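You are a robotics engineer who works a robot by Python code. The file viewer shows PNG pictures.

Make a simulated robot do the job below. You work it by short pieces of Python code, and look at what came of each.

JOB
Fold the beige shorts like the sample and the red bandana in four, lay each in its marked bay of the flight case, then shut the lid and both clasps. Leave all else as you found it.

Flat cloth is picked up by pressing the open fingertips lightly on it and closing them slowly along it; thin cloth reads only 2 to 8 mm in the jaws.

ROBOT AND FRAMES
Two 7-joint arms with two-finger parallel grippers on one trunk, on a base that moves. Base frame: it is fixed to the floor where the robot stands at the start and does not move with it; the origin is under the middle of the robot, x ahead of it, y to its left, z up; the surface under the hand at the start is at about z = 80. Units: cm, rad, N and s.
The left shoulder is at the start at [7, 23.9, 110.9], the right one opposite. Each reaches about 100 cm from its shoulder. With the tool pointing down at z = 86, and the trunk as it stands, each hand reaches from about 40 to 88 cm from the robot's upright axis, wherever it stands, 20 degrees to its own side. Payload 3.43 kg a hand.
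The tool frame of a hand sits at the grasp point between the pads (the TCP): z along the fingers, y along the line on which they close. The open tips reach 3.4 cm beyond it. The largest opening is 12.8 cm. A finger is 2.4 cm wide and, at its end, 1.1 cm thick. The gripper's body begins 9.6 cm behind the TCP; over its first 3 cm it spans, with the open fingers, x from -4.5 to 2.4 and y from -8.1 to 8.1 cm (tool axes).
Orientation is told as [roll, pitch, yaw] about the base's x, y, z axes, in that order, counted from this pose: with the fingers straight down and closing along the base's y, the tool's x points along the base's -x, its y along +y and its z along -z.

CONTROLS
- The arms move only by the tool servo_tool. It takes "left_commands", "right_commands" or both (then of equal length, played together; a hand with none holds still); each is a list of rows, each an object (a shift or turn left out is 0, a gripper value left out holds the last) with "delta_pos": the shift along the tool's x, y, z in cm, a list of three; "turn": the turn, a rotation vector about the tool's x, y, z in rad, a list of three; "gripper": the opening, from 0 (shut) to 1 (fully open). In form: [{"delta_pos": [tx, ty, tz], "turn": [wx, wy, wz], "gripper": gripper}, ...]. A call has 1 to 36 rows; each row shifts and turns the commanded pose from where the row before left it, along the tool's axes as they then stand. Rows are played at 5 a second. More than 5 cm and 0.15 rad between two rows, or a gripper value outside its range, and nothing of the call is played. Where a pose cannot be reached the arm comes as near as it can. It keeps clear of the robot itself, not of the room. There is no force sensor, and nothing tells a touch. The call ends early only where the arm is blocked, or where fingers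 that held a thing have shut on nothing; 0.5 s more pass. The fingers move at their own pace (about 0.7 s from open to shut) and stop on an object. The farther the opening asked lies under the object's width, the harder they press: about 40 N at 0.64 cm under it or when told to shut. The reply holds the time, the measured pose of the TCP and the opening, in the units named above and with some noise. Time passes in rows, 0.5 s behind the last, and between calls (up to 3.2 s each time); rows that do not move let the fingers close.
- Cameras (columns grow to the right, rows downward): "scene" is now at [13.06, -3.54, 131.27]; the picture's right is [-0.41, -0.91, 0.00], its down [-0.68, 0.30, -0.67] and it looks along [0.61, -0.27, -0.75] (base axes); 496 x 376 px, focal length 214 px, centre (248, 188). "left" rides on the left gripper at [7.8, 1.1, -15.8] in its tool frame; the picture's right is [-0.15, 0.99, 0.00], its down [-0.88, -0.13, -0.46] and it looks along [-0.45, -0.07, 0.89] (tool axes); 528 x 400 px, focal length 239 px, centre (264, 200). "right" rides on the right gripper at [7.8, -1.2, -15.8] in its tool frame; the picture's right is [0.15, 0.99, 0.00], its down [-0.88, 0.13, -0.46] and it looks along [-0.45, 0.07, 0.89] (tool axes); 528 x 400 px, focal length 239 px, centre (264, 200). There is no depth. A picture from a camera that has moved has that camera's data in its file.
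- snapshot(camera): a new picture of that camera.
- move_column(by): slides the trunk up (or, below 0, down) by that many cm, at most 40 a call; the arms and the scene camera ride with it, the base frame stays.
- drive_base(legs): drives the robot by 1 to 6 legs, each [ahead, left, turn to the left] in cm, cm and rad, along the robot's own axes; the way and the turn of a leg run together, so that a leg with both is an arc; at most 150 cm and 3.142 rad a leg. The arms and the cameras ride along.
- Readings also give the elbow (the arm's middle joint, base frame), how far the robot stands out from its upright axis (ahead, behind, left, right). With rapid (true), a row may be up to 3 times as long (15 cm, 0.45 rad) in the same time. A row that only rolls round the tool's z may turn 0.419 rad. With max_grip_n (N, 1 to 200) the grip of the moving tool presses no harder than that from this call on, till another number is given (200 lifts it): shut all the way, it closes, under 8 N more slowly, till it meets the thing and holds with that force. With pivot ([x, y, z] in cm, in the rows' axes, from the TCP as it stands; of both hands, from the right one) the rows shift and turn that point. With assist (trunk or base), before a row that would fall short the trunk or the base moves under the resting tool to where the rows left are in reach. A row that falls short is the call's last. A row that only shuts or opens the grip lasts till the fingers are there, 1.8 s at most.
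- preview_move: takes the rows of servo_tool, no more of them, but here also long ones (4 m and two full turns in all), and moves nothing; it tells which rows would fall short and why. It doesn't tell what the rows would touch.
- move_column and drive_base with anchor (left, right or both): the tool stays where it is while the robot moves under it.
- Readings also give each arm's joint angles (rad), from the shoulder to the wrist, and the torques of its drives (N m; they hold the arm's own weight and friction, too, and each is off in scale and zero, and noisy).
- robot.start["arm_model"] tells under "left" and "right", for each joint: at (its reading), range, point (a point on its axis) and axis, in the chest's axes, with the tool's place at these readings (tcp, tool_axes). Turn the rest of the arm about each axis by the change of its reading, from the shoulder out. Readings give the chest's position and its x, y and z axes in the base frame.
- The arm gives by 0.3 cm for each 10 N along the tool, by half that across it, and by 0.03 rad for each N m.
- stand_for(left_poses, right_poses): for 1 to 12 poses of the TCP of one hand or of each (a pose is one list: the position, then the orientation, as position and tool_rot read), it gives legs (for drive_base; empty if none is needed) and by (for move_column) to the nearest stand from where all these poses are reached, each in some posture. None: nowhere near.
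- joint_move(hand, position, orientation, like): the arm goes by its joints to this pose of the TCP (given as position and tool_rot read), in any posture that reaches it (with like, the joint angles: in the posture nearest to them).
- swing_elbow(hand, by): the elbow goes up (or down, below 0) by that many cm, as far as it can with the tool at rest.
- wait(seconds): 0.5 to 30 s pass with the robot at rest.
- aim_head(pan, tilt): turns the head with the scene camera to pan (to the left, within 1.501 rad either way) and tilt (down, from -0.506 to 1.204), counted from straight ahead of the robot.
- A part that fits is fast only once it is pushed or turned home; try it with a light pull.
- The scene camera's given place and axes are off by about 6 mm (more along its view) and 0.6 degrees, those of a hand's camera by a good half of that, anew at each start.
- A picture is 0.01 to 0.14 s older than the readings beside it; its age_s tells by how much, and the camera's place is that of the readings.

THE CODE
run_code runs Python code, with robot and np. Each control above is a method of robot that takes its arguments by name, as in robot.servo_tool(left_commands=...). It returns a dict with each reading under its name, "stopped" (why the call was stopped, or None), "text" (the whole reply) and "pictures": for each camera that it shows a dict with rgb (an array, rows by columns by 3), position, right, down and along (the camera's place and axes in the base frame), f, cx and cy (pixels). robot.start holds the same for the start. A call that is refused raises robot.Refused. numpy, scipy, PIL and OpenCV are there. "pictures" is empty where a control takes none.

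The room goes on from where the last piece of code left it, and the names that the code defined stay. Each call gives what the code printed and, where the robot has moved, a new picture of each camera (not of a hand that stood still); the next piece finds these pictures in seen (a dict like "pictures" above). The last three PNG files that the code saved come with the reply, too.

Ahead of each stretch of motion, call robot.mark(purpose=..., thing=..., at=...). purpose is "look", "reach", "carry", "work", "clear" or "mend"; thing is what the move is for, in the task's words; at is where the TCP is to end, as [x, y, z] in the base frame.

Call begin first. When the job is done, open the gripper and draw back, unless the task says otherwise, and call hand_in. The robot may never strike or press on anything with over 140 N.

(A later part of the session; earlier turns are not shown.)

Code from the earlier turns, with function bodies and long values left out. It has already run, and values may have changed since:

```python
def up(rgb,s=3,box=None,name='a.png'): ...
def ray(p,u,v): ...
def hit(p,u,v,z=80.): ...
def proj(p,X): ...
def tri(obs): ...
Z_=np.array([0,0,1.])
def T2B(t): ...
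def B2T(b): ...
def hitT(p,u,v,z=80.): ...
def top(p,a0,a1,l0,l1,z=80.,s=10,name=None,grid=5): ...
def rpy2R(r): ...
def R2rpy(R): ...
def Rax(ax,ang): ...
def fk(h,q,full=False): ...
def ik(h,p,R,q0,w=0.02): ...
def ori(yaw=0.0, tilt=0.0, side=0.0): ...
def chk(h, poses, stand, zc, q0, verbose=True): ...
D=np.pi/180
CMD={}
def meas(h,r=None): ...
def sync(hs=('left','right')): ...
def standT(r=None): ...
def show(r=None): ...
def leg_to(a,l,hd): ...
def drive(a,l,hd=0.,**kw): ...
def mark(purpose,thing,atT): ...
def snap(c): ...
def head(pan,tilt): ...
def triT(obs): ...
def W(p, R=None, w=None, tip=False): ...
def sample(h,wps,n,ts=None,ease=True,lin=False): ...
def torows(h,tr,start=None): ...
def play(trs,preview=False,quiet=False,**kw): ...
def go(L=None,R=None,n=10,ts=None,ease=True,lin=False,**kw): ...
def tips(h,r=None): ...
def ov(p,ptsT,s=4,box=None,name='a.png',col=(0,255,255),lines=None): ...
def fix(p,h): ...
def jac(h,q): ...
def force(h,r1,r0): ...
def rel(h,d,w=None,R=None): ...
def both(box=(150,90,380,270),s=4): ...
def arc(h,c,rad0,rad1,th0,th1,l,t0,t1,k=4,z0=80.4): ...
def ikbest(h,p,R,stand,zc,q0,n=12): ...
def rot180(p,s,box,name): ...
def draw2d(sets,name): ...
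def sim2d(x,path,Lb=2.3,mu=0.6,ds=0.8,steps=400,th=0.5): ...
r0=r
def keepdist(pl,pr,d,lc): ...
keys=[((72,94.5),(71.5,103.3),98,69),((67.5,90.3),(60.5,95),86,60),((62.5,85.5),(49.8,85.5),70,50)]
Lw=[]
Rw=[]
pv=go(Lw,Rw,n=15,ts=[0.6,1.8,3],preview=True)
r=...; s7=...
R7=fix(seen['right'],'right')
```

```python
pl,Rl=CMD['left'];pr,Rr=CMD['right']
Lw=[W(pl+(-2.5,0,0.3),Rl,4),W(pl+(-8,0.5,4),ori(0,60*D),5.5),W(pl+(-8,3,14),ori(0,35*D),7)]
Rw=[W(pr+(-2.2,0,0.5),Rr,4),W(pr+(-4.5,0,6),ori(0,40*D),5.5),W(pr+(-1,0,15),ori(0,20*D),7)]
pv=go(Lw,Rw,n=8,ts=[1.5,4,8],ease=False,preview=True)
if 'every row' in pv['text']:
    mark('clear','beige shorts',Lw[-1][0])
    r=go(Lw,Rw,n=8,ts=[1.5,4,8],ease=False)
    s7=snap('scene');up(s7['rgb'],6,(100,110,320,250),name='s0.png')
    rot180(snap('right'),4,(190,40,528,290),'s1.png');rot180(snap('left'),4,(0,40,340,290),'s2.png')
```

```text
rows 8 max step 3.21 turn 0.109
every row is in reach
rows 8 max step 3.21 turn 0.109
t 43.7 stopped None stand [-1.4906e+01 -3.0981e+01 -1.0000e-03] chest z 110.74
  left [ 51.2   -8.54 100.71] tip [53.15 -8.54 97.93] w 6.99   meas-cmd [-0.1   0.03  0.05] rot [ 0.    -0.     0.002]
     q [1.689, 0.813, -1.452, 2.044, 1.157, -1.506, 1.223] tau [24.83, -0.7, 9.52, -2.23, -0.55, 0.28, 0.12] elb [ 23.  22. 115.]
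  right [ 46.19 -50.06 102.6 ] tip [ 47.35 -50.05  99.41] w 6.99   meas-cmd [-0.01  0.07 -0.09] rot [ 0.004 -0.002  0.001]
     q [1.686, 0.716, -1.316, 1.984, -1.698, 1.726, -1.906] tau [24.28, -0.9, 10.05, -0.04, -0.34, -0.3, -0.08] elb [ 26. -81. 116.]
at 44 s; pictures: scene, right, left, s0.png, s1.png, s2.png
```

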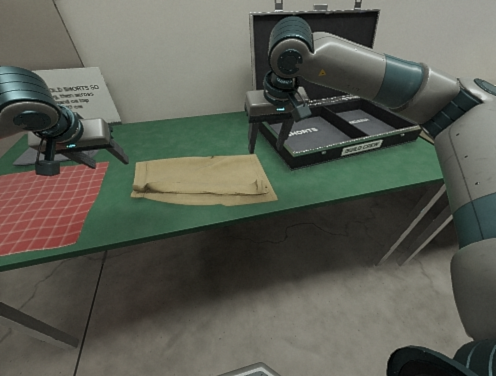

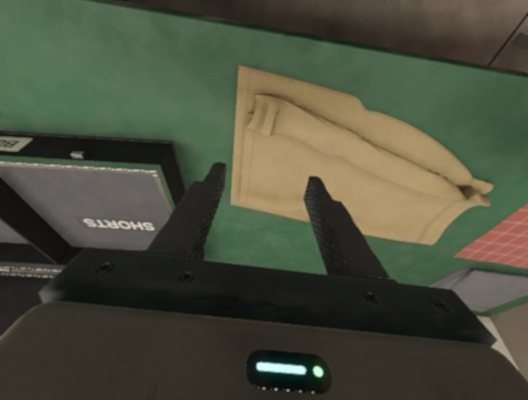

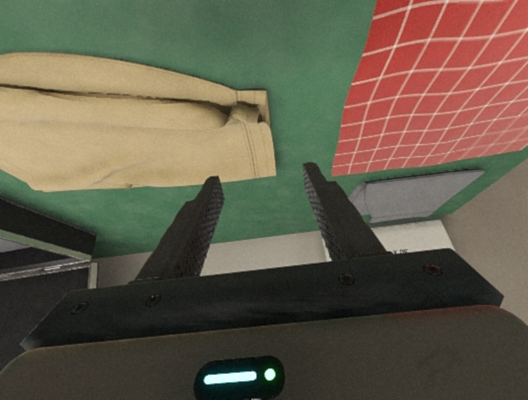

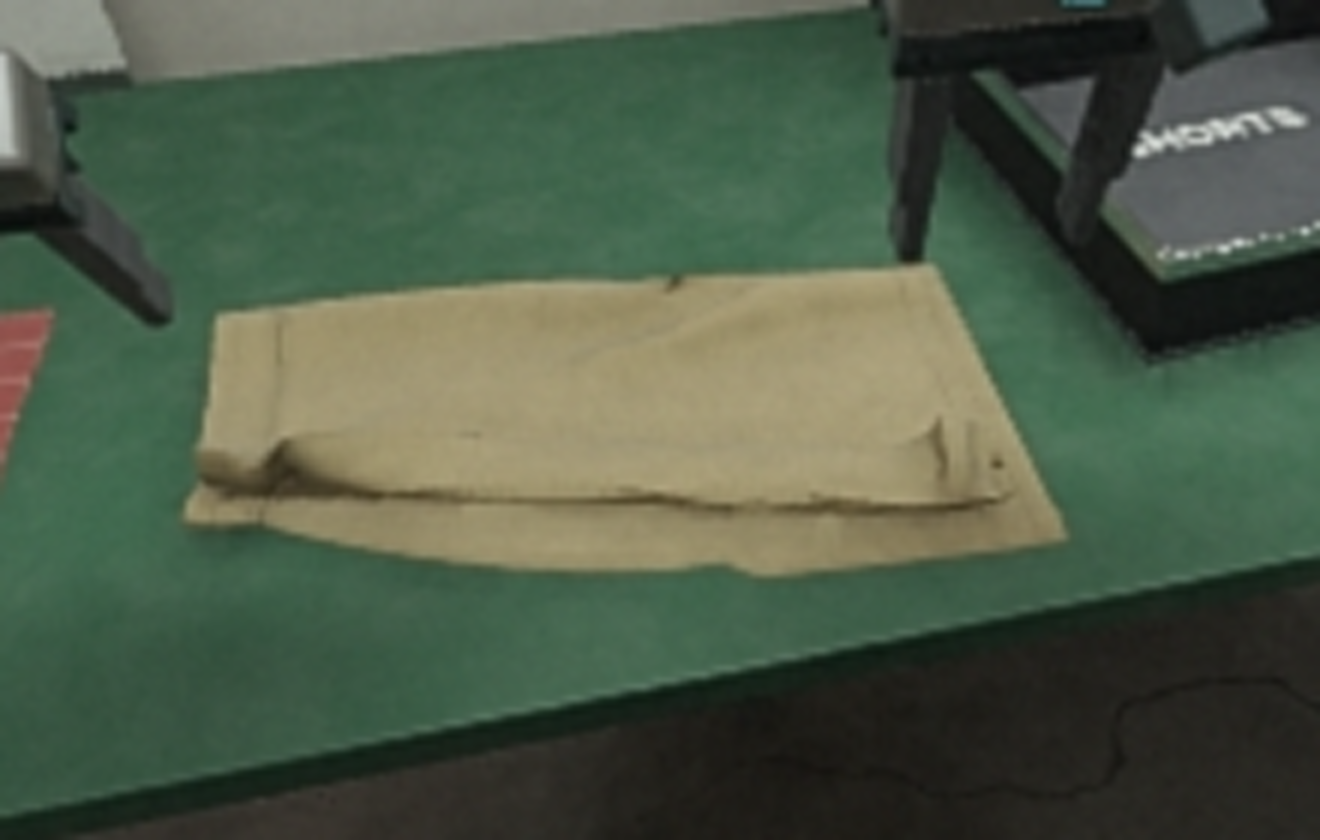

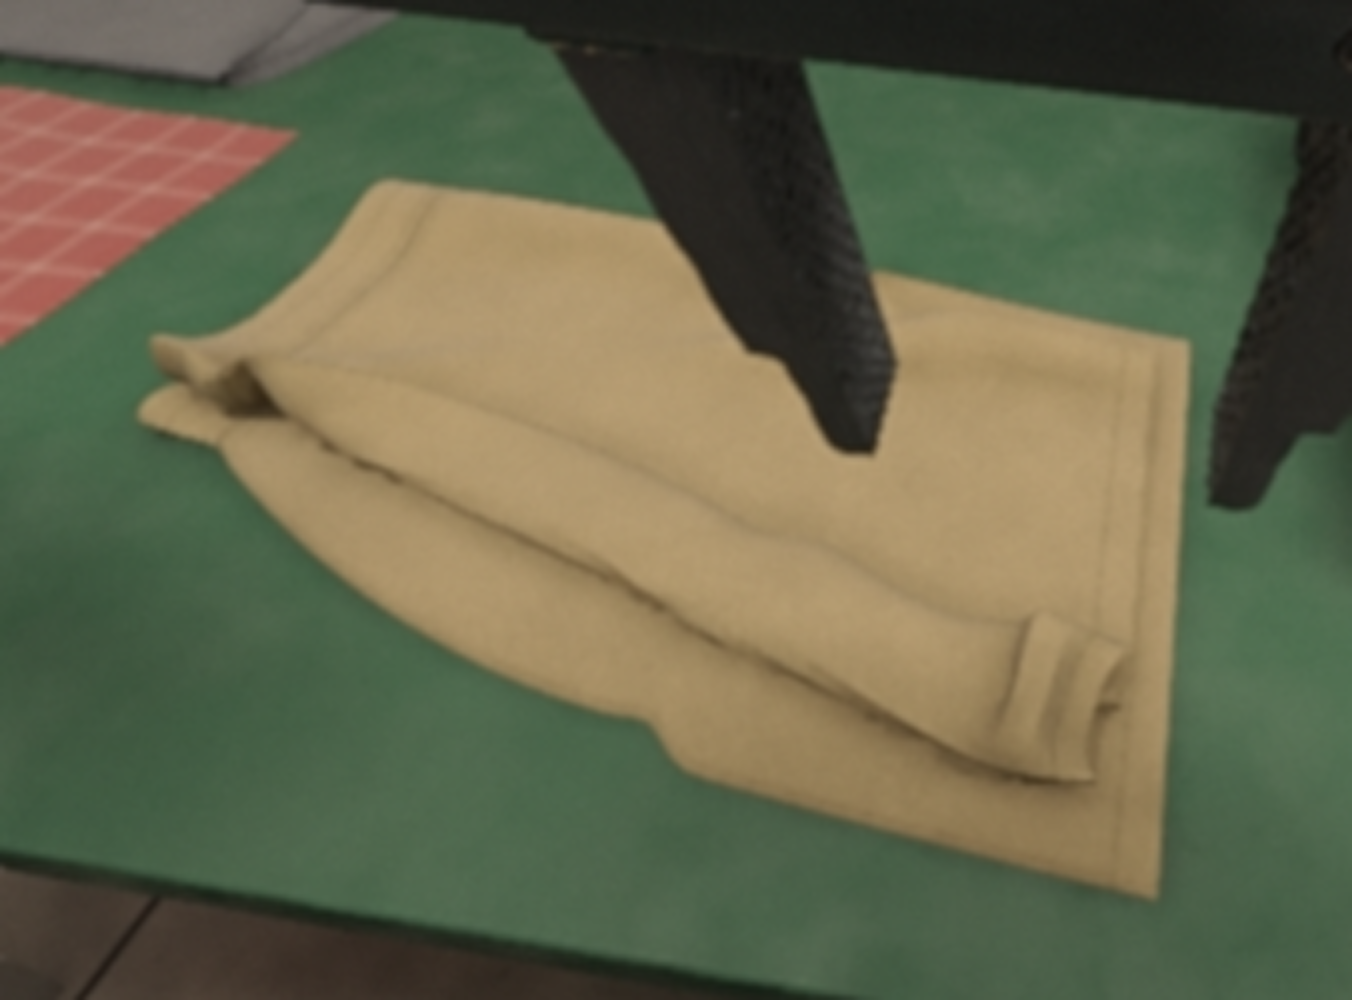

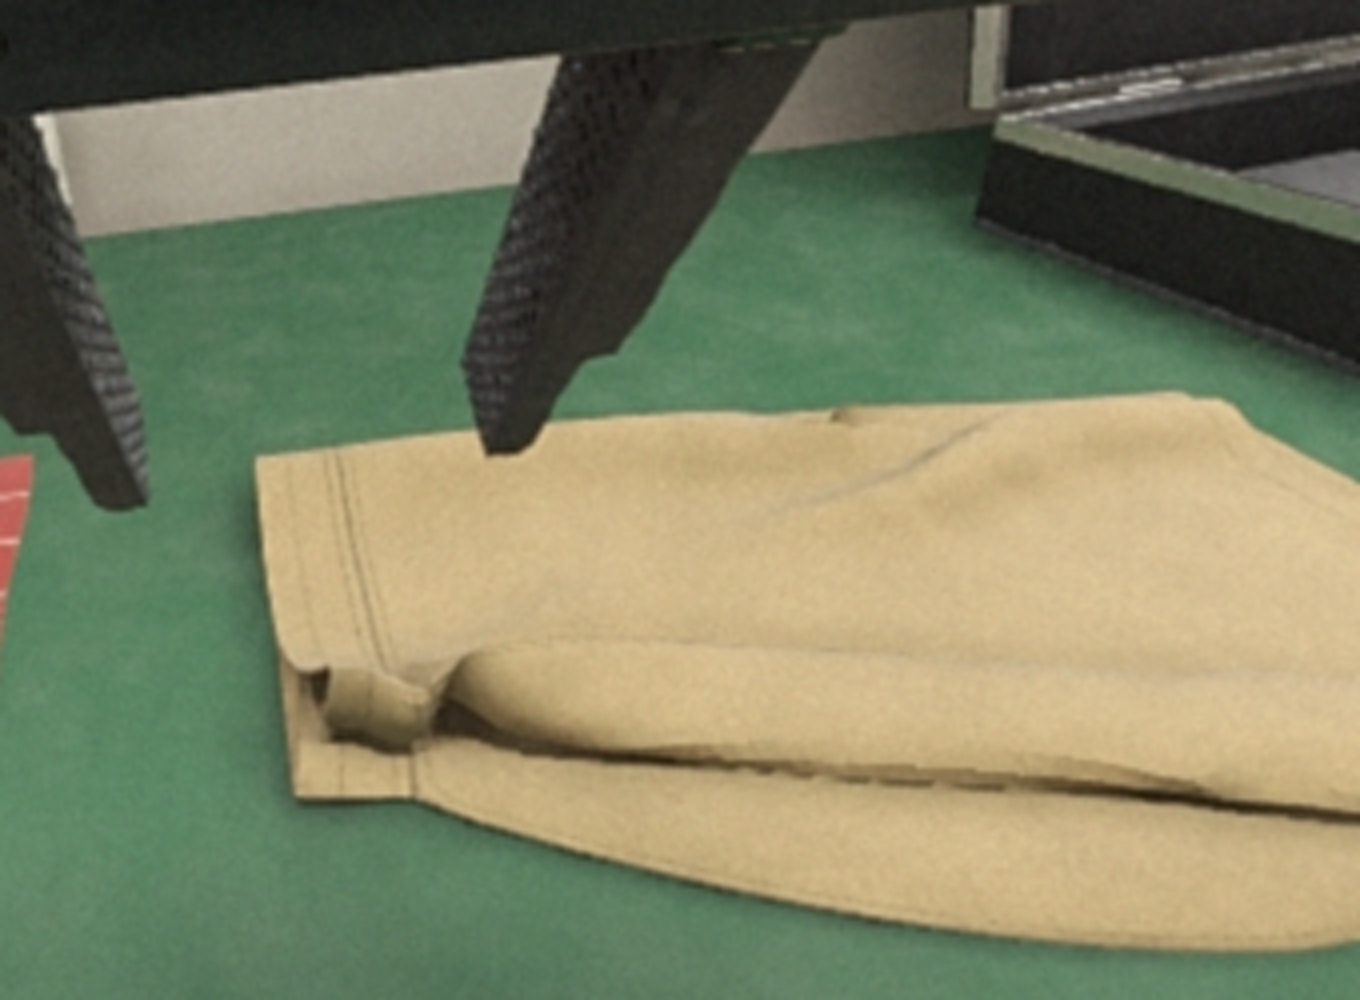

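```python
R8=fix(seen['right'],'right');L8=fix(seen['left'],'left');s8=seen['scene']
mark('mend','beige shorts',CMD['left'][0]+np.array([18,0,0]))
r=drive(3,-31,0)
s9=snap('scene');R9=fix(snap('right'),'right');L9=fix(snap('left'),'left')
top(s9,40,82,-66,0,z=81.3,s=20,name='t0.png')
top(R9,40,82,-66,0,z=81.3,s=20,name='t1.png')
top(L9,40,82,-66,0,z=81.3,s=20,name='t2.png');
```

```text
t 45.8 stopped None stand [ 2.3340e+00 -3.1155e+01  2.0000e-03] chest z 110.74
  left [ 69.08  -8.31 100.63] tip [71.03 -8.31 97.85] w 6.99   meas-cmd [0. 0. 0.] rot [0. 0. 0.]
     q [1.688, 0.813, -1.452, 2.042, 1.157, -1.506, 1.223] tau [25.82, -0.42, 9.71, -1.86, -0.43, 0.18, 0.12] elb [ 41.  22. 115.]
  right [ 64.2  -49.85 102.53] tip [ 65.36 -49.84  99.33] w 6.99   meas-cmd [0. 0. 0.] rot [0. 0. 0.]
     q [1.684, 0.714, -1.316, 1.983, -1.698, 1.726, -1.906] tau [24.98, -0.25, 10.51, 0.66, -0.17, -0.15, -0.02] elb [ 44. -80. 116.]
at 46 s; pictures: scene, right, left, t0.png, t1.png, t2.png
```

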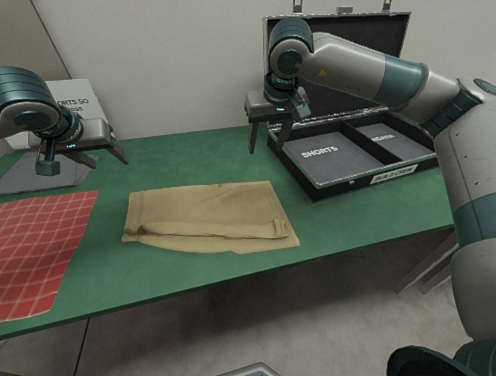

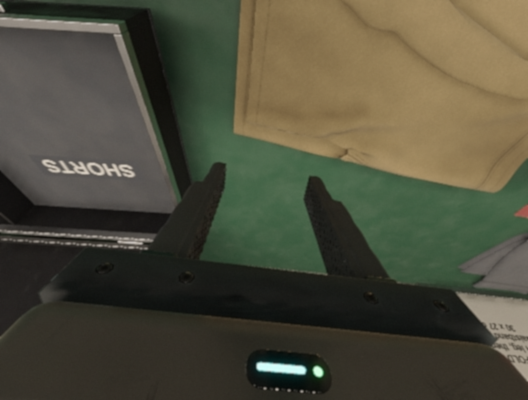

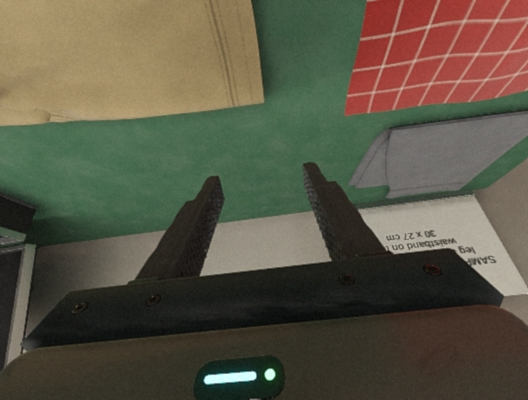

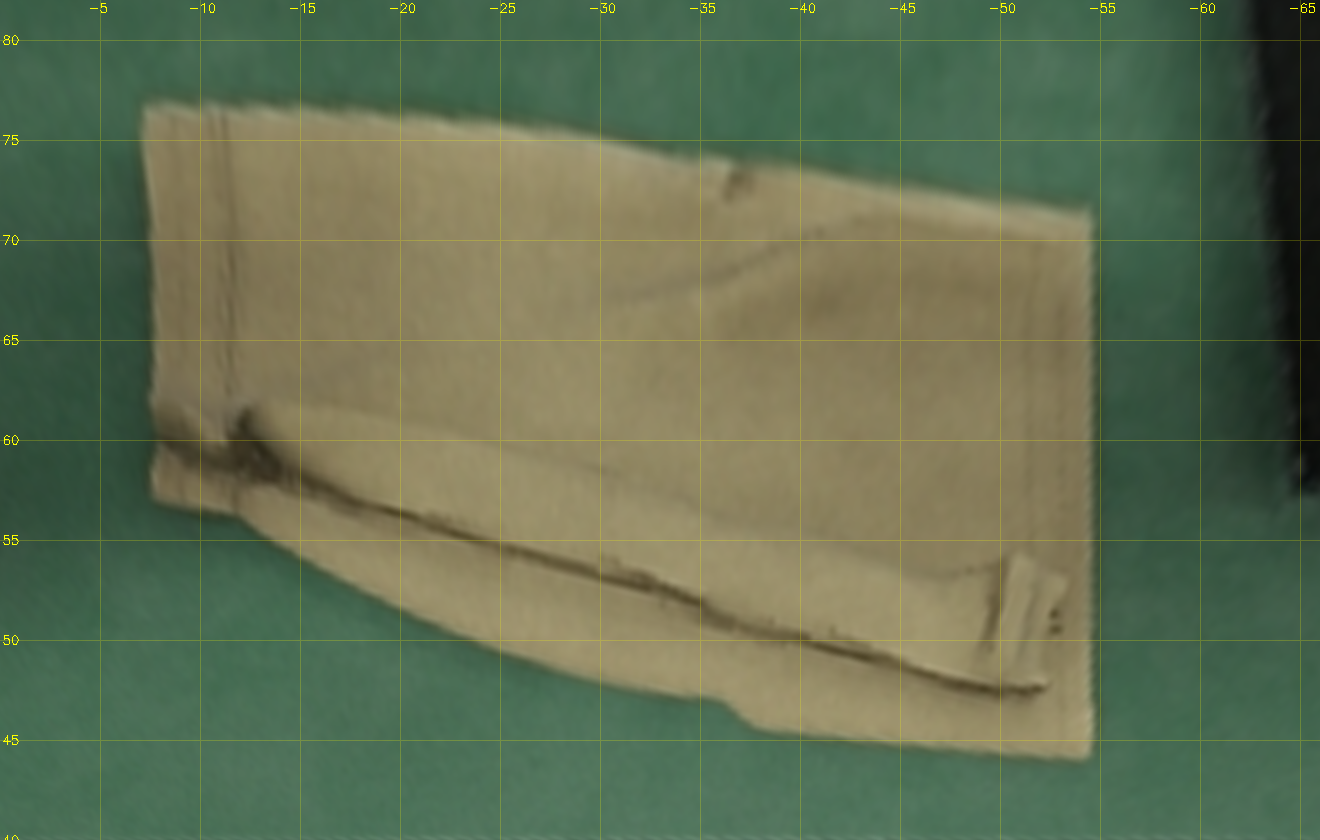

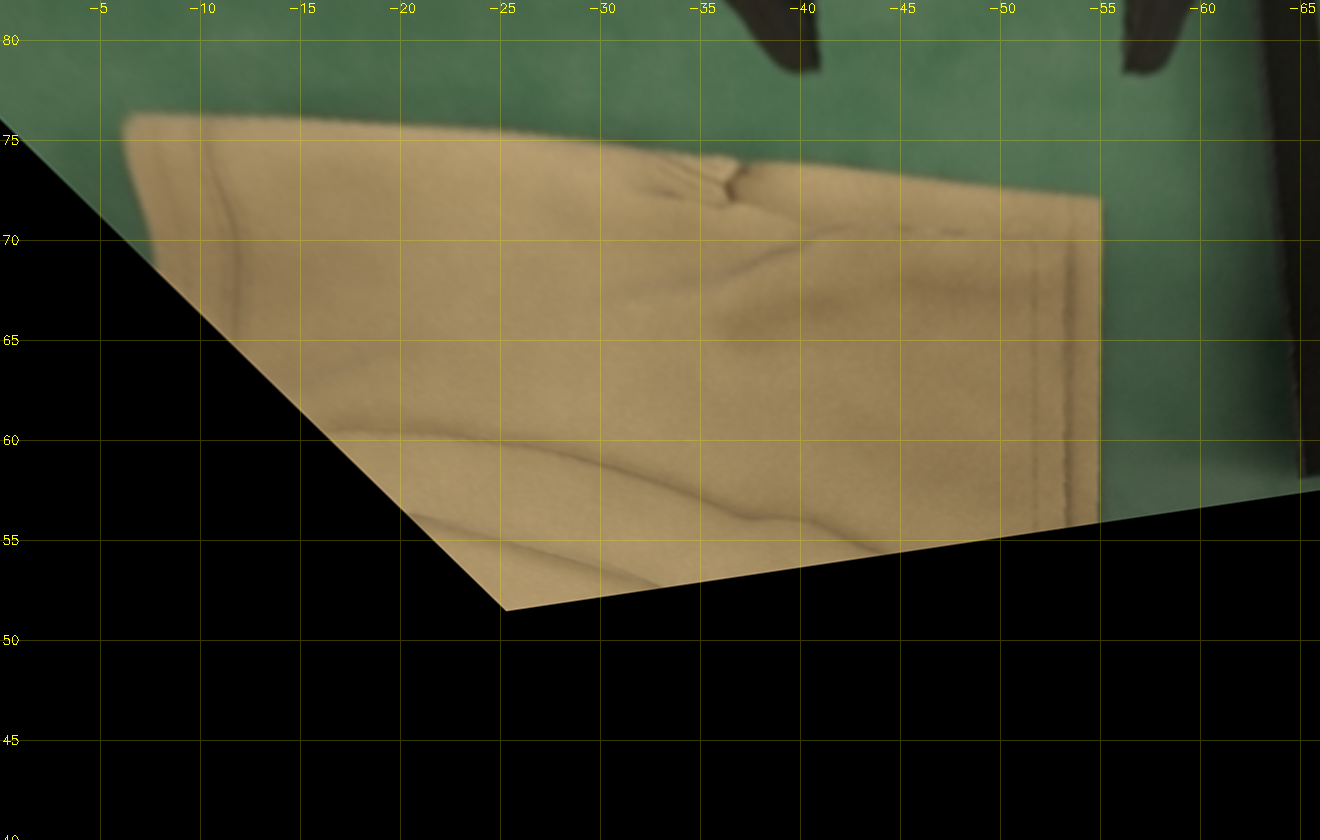

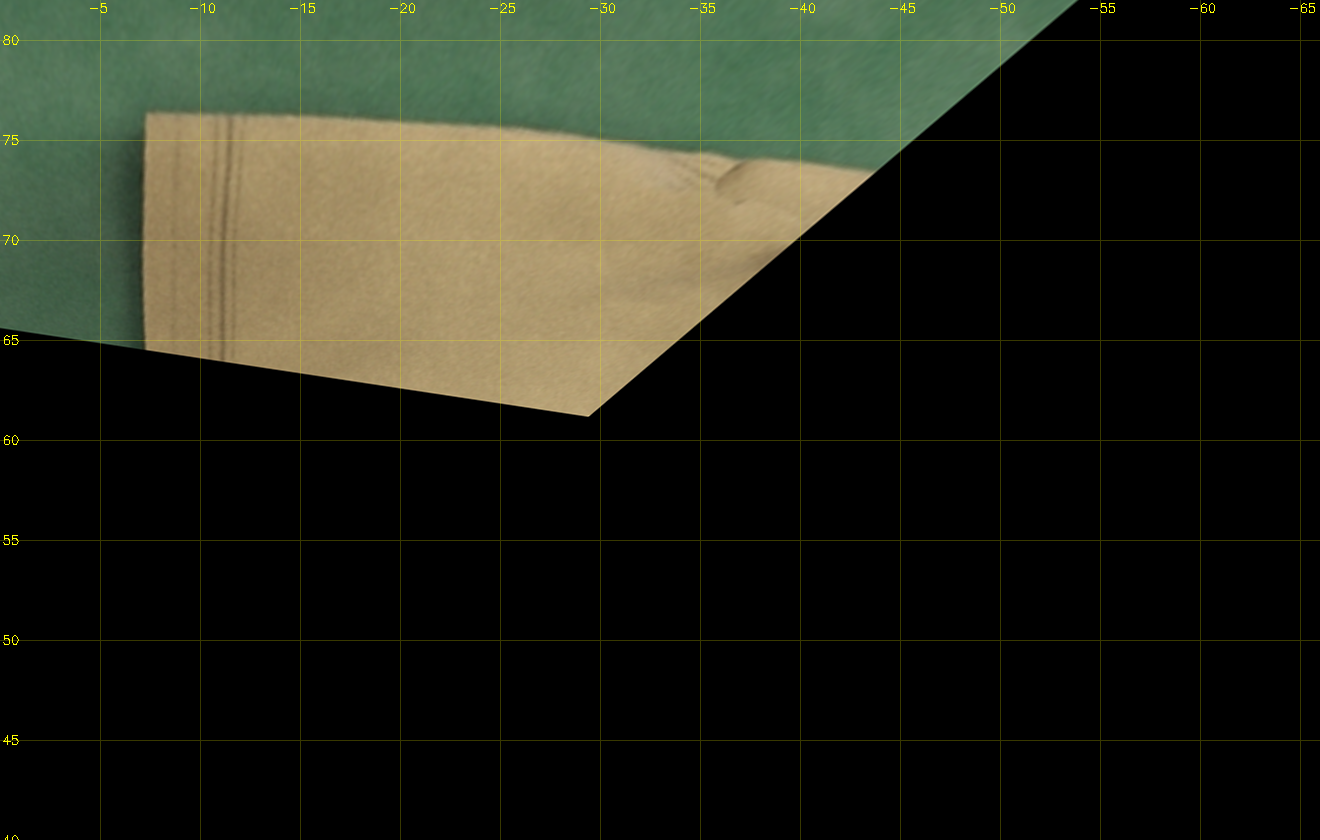

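```python
oS=ori(-15*D,0)
Lw=[W((67,-20,90),ori(-10*D,12*D),9,tip=True),W((63.0,-25.0,82.6),oS,10,tip=True)]
Rw=[W((61,-47.5,90),ori(-10*D,6*D),9,tip=True),W((57.7,-46.5,82.6),oS,10,tip=True)]
pv=go(Lw,Rw,n=9,ts=[1.3,2],preview=True)
if 'every row' in pv['text']:
    mark('mend','beige shorts',Lw[-1][0])
    r=go(Lw,Rw,n=9,ts=[1.3,2])
    L10=fix(snap('left'),'left');R10=fix(snap('right'),'right')
    top(R10,42,70,-60,-15,z=81.3,s=28,name='t1.png',grid=2)
    top(L10,42,70,-50,-5,z=81.3,s=28,name='t2.png',grid=2);
```

```text
rows 9 max step 3.79 turn 0.096
every row is in reach
rows 9 max step 3.79 turn 0.096
t 49.2 stopped None stand [ 2.3340e+00 -3.1155e+01  2.0000e-03] chest z 110.64
  left [ 62.92 -24.92  86.04] tip [ 62.94 -24.92  82.64] w 9.93   meas-cmd [-0.08  0.08  0.04] rot [-0.001 -0.005  0.001]
     q [1.527, 0.4, -1.529, 1.714, 1.525, -1.597, 1.049] tau [29.56, 0.66, 9.26, -0.66, 0.08, 0.05, 0.03] elb [ 50.   7. 109.]
  right [ 57.63 -46.47  86.04] tip [ 57.63 -46.47  82.64] w 9.9   meas-cmd [-0.07  0.03  0.04] rot [ 0.001 -0.002  0.001]
     q [1.436, 0.651, -1.414, 1.986, -1.644, 1.681, -1.555] tau [25.35, 1.16, 10.34, 1.84, 0.08, -0.08, -0.01] elb [ 46. -78. 106.]
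at 49 s; pictures: scene, right, left, t1.png, t2.png
```

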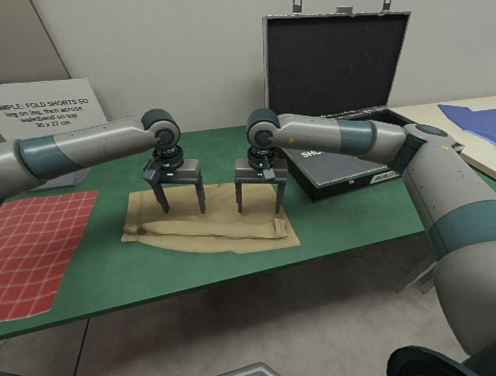

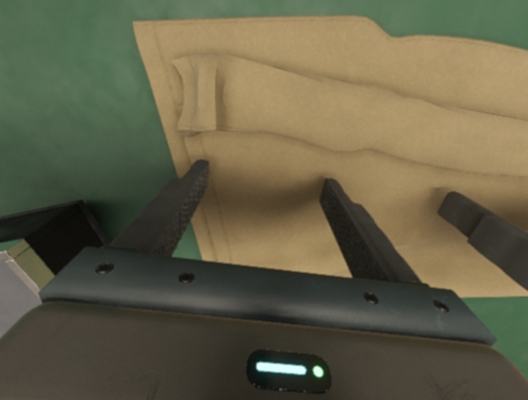

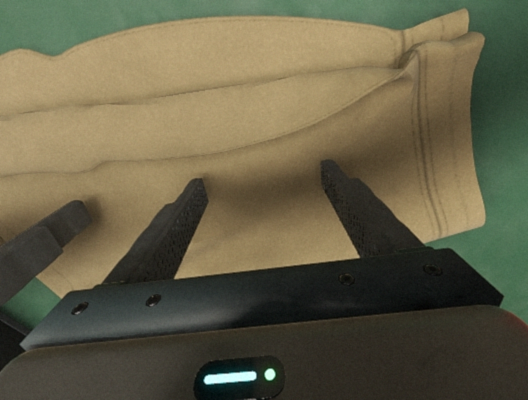

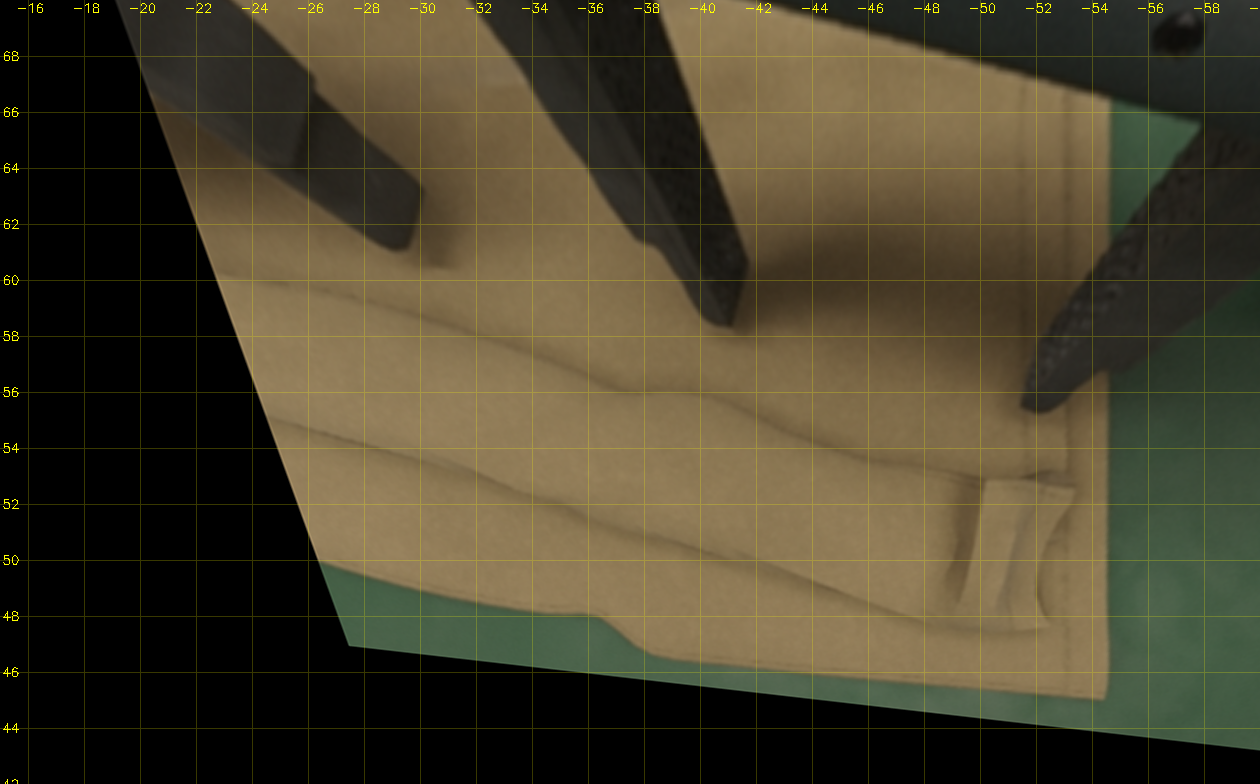

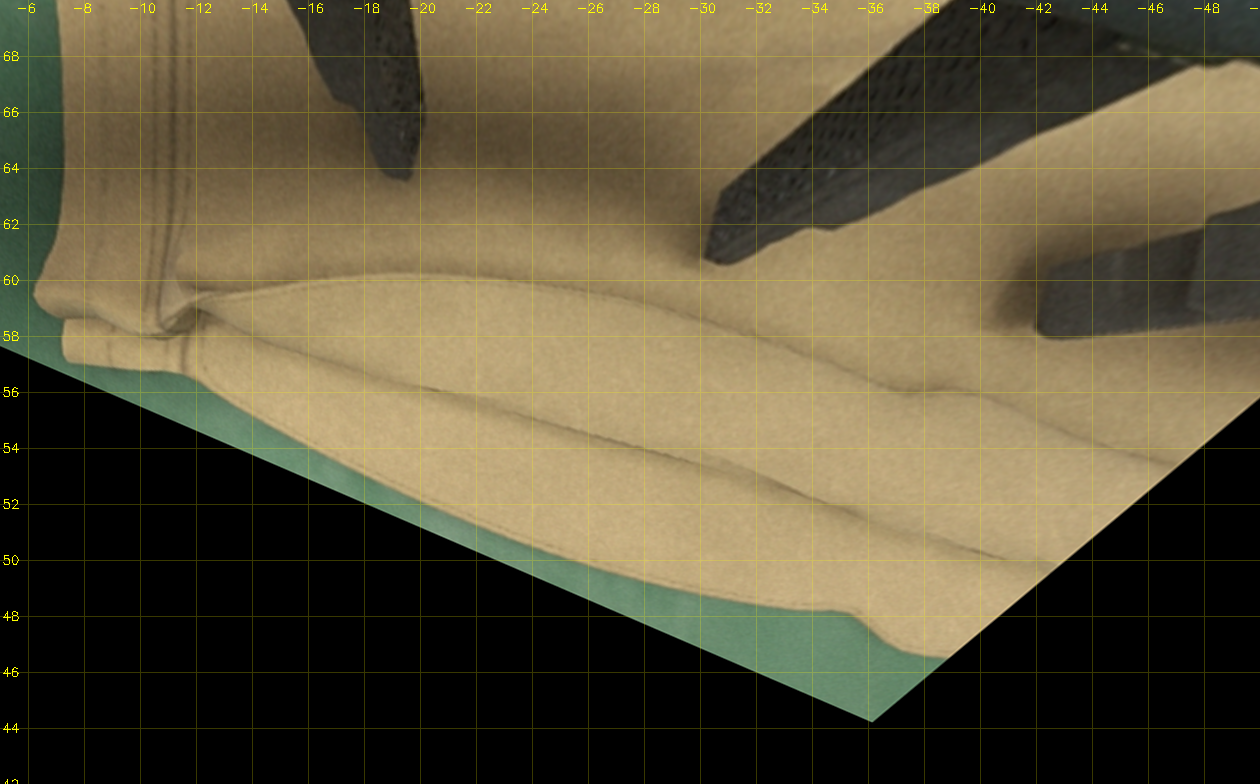

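```python
rfree=r
dn=np.array([-np.cos(15*D),np.sin(15*D),0])
pL=np.array([63.0,-25.0,80.95]);pR=np.array([57.7,-46.5,80.95])
Lw=[W(pL+dn*0.4,oS,tip=True),W(pL+dn*6.5,oS,tip=True)]
Rw=[W(pR+dn*0.4,oS,tip=True),W(pR+dn*6.0,oS,tip=True)]
mark('mend','beige shorts',Lw[-1][0])
r=go(Lw,Rw,n=9,ts=[1,3],lin=True)
print(force('left',r,rfree),force('right',r,rfree))
L10=fix(snap('left'),'left');R10=fix(snap('right'),'right')
top(R10,42,70,-60,-15,z=81.3,s=28,name='t1.png',grid=2)
top(L10,42,70,-50,-5,z=81.3,s=28,name='t2.png',grid=2);
up(snap('scene')['rgb'],6,(100,150,320,280),name='s0.png')
```

```text
rows 9 max step 1.30 turn 0.000
t 51.4 stopped None stand [ 2.3340e+00 -3.1155e+01  2.0000e-03] chest z 110.76
  left [ 56.72 -23.24  84.39] tip [ 56.72 -23.24  80.99] w 9.93   meas-cmd [0.   0.08 0.04] rot [0.    0.    0.001]
     q [1.499, 0.475, -1.55, 1.937, 1.503, -1.583, 1.197] tau [28.15, 0.79, 9.66, -1.0, 0.24, -0.02, 0.12] elb [ 49.  10. 108.]
  right [ 51.88 -44.97  84.44] tip [ 51.88 -44.97  81.04] w 9.9   meas-cmd [-0.03 -0.02  0.09] rot [ 0.001 -0.002 -0.001]
     q [1.396, 0.651, -1.428, 2.159, -1.672, 1.676, -1.384] tau [23.28, 1.37, 10.09, 2.77, 0.21, -0.01, 0.0] elb [ 46. -78. 105.]
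[-0.3  0.4  1.8] [2.3 0.2 1.9]
at 51 s; pictures: scene, right, left, t1.png, t2.png, s0.png
```

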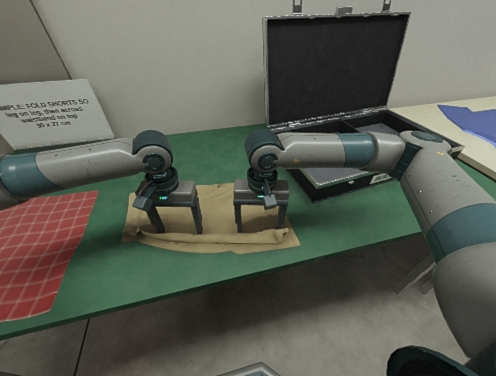

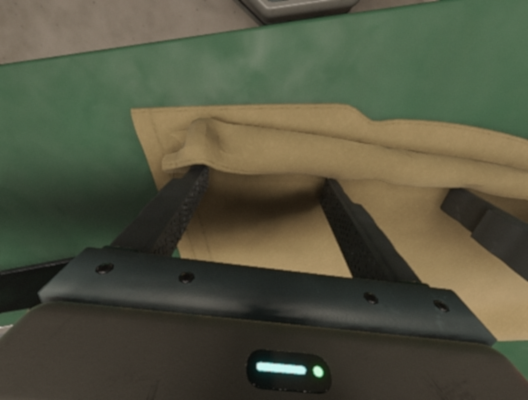

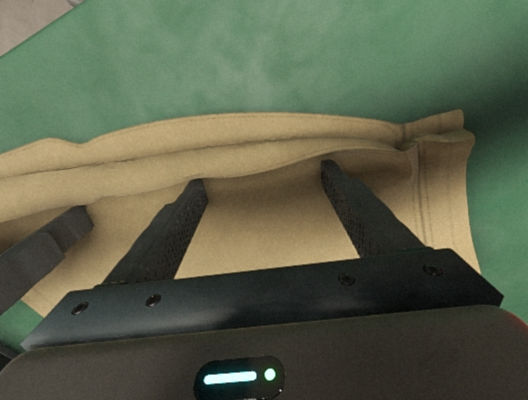

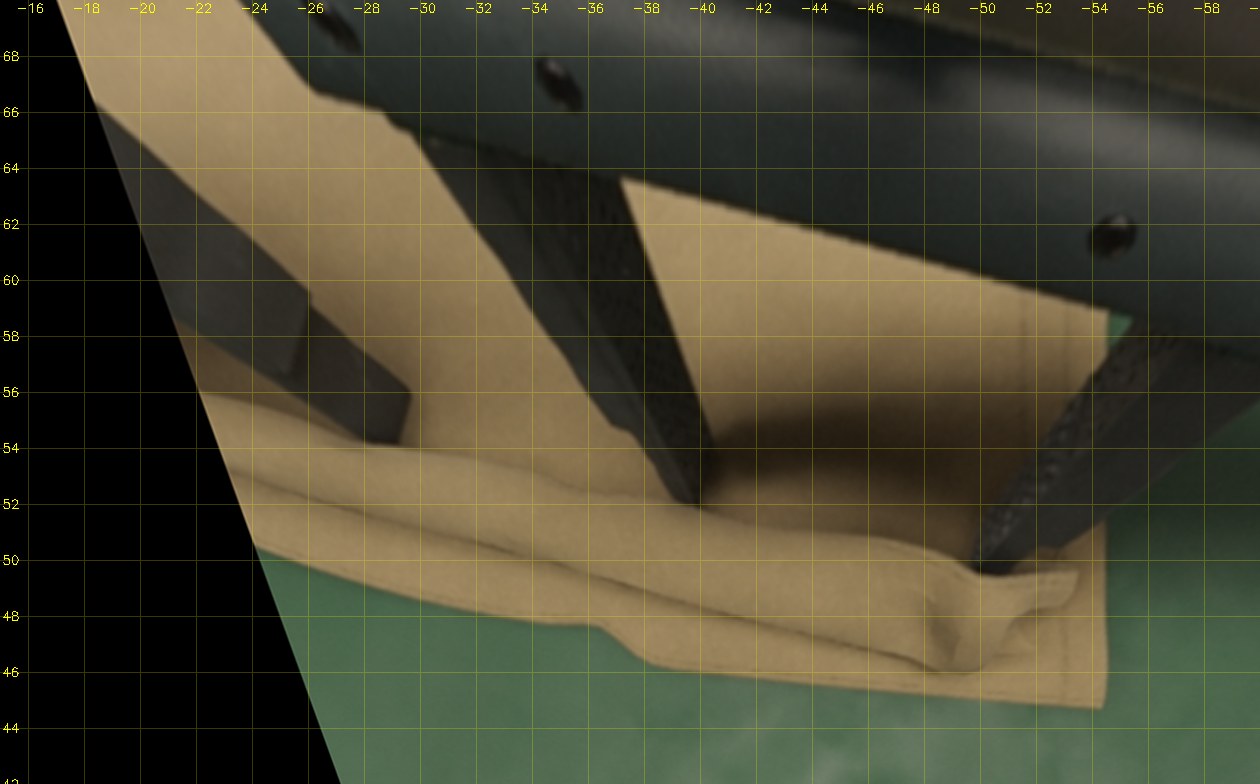

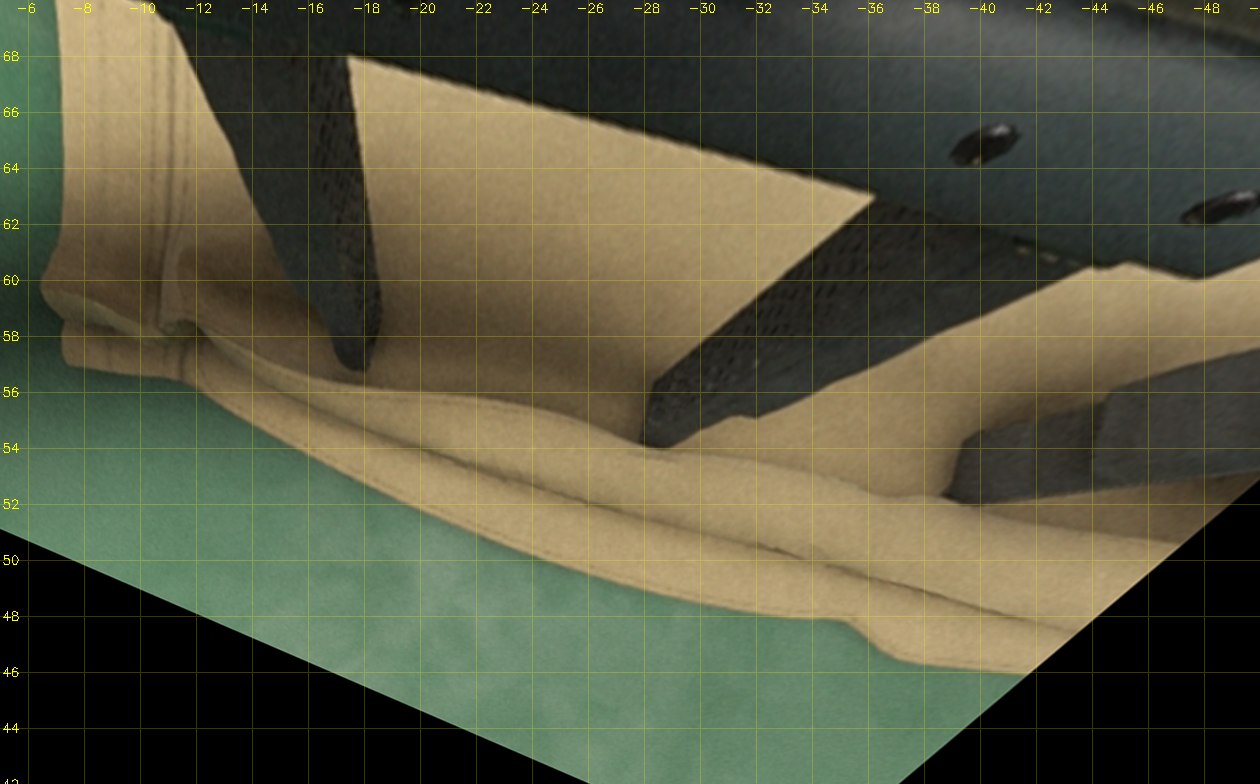

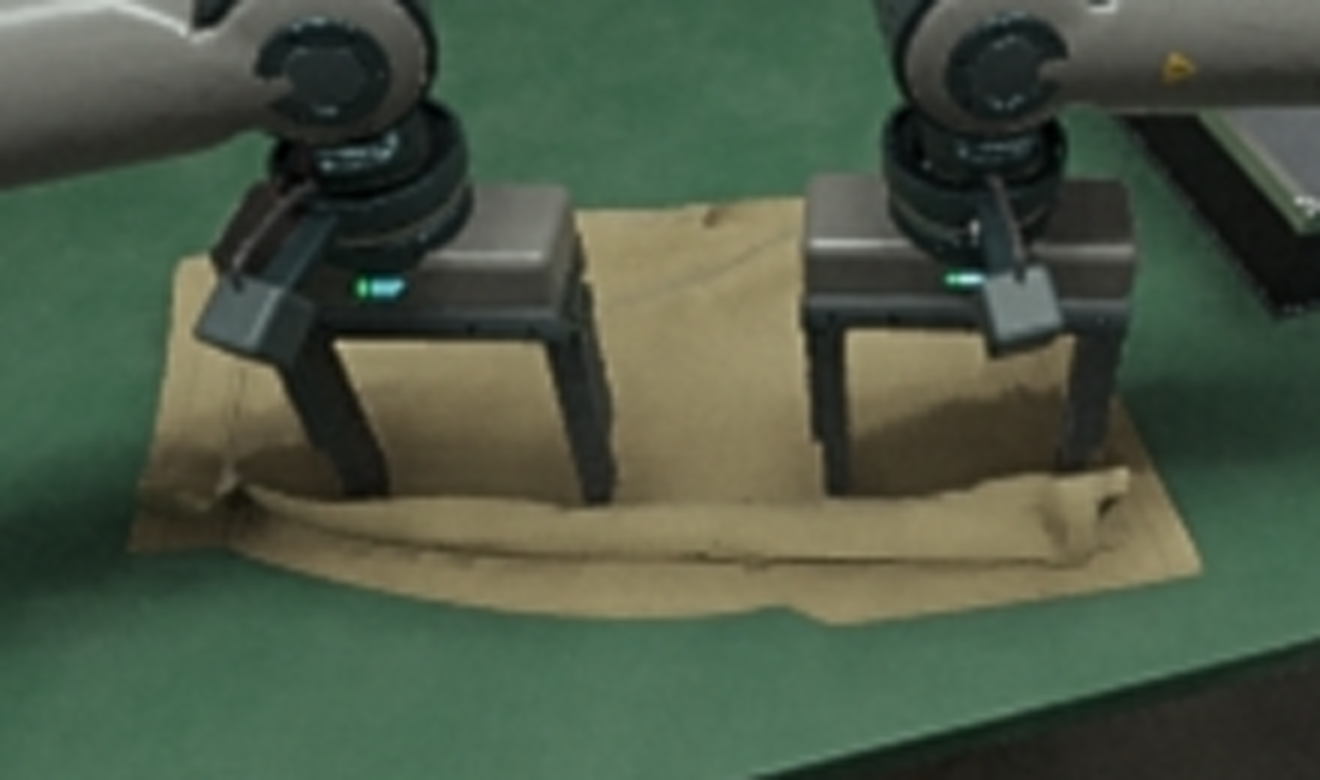

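```python
pL=CMD['left'][0];pR=CMD['right'][0]
Lw=[W(pL+dn*2.5+Z_*0.4,oS),W(pL+dn*5.8+Z_*0.7,oS),W(pL+dn*7.3+Z_*3,oS),W(pL+dn*6+Z_*9,oS)]
Rw=[W(pR+dn*3+Z_*0.4,oS),W(pR+dn*6.5+Z_*0.7,oS),W(pR+dn*8+Z_*3,oS),W(pR+dn*5+Z_*9,oS)]
pv=go(Lw,Rw,n=11,ts=[1,2,2.7,3.6],preview=True)
if 'every row' in pv['text']:
    mark('mend','beige shorts',Lw[-1][0])
    r=go(Lw,Rw,n=11,ts=[1,2,2.7,3.6])
    L10=fix(snap('left'),'left');R10=fix(snap('right'),'right')
    top(R10,38,70,-60,-15,z=80.9,s=28,name='t1.png',grid=2)
    top(L10,38,70,-50,-5,z=80.9,s=28,name='t2.png',grid=2);
    up(snap('scene')['rgb'],6,(100,150,320,280),name='s0.png')
```

```text
rows 11 max step 2.76 turn 0.000
every row is in reach
rows 11 max step 2.76 turn 0.000
t 54.2 stopped None stand [ 2.3340e+00 -3.1155e+01  2.0000e-03] chest z 110.67
  left [ 50.89 -21.7   93.37] tip [ 50.89 -21.69  89.97] w 9.93   meas-cmd [-0.03  0.07  0.02] rot [0.001 0.002 0.001]
     q [1.623, 0.524, -1.442, 2.124, 1.689, -1.679, 1.342] tau [26.14, -0.29, 8.68, -1.77, 0.19, -0.06, 0.03] elb [ 48.  12. 113.]
  right [ 47.   -43.64  93.43] tip [ 47.01 -43.63  90.03] w 9.9   meas-cmd [-0.07  0.02  0.08] rot [ 0.002 -0.001  0.001]
     q [1.543, 0.614, -1.325, 2.281, -1.442, 1.759, -1.201] tau [23.59, 0.37, 9.05, 0.49, 0.08, -0.03, -0.03] elb [ 47. -77. 110.]
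at 54 s; pictures: scene, right, left, t1.png, t2.png, s0.png
```

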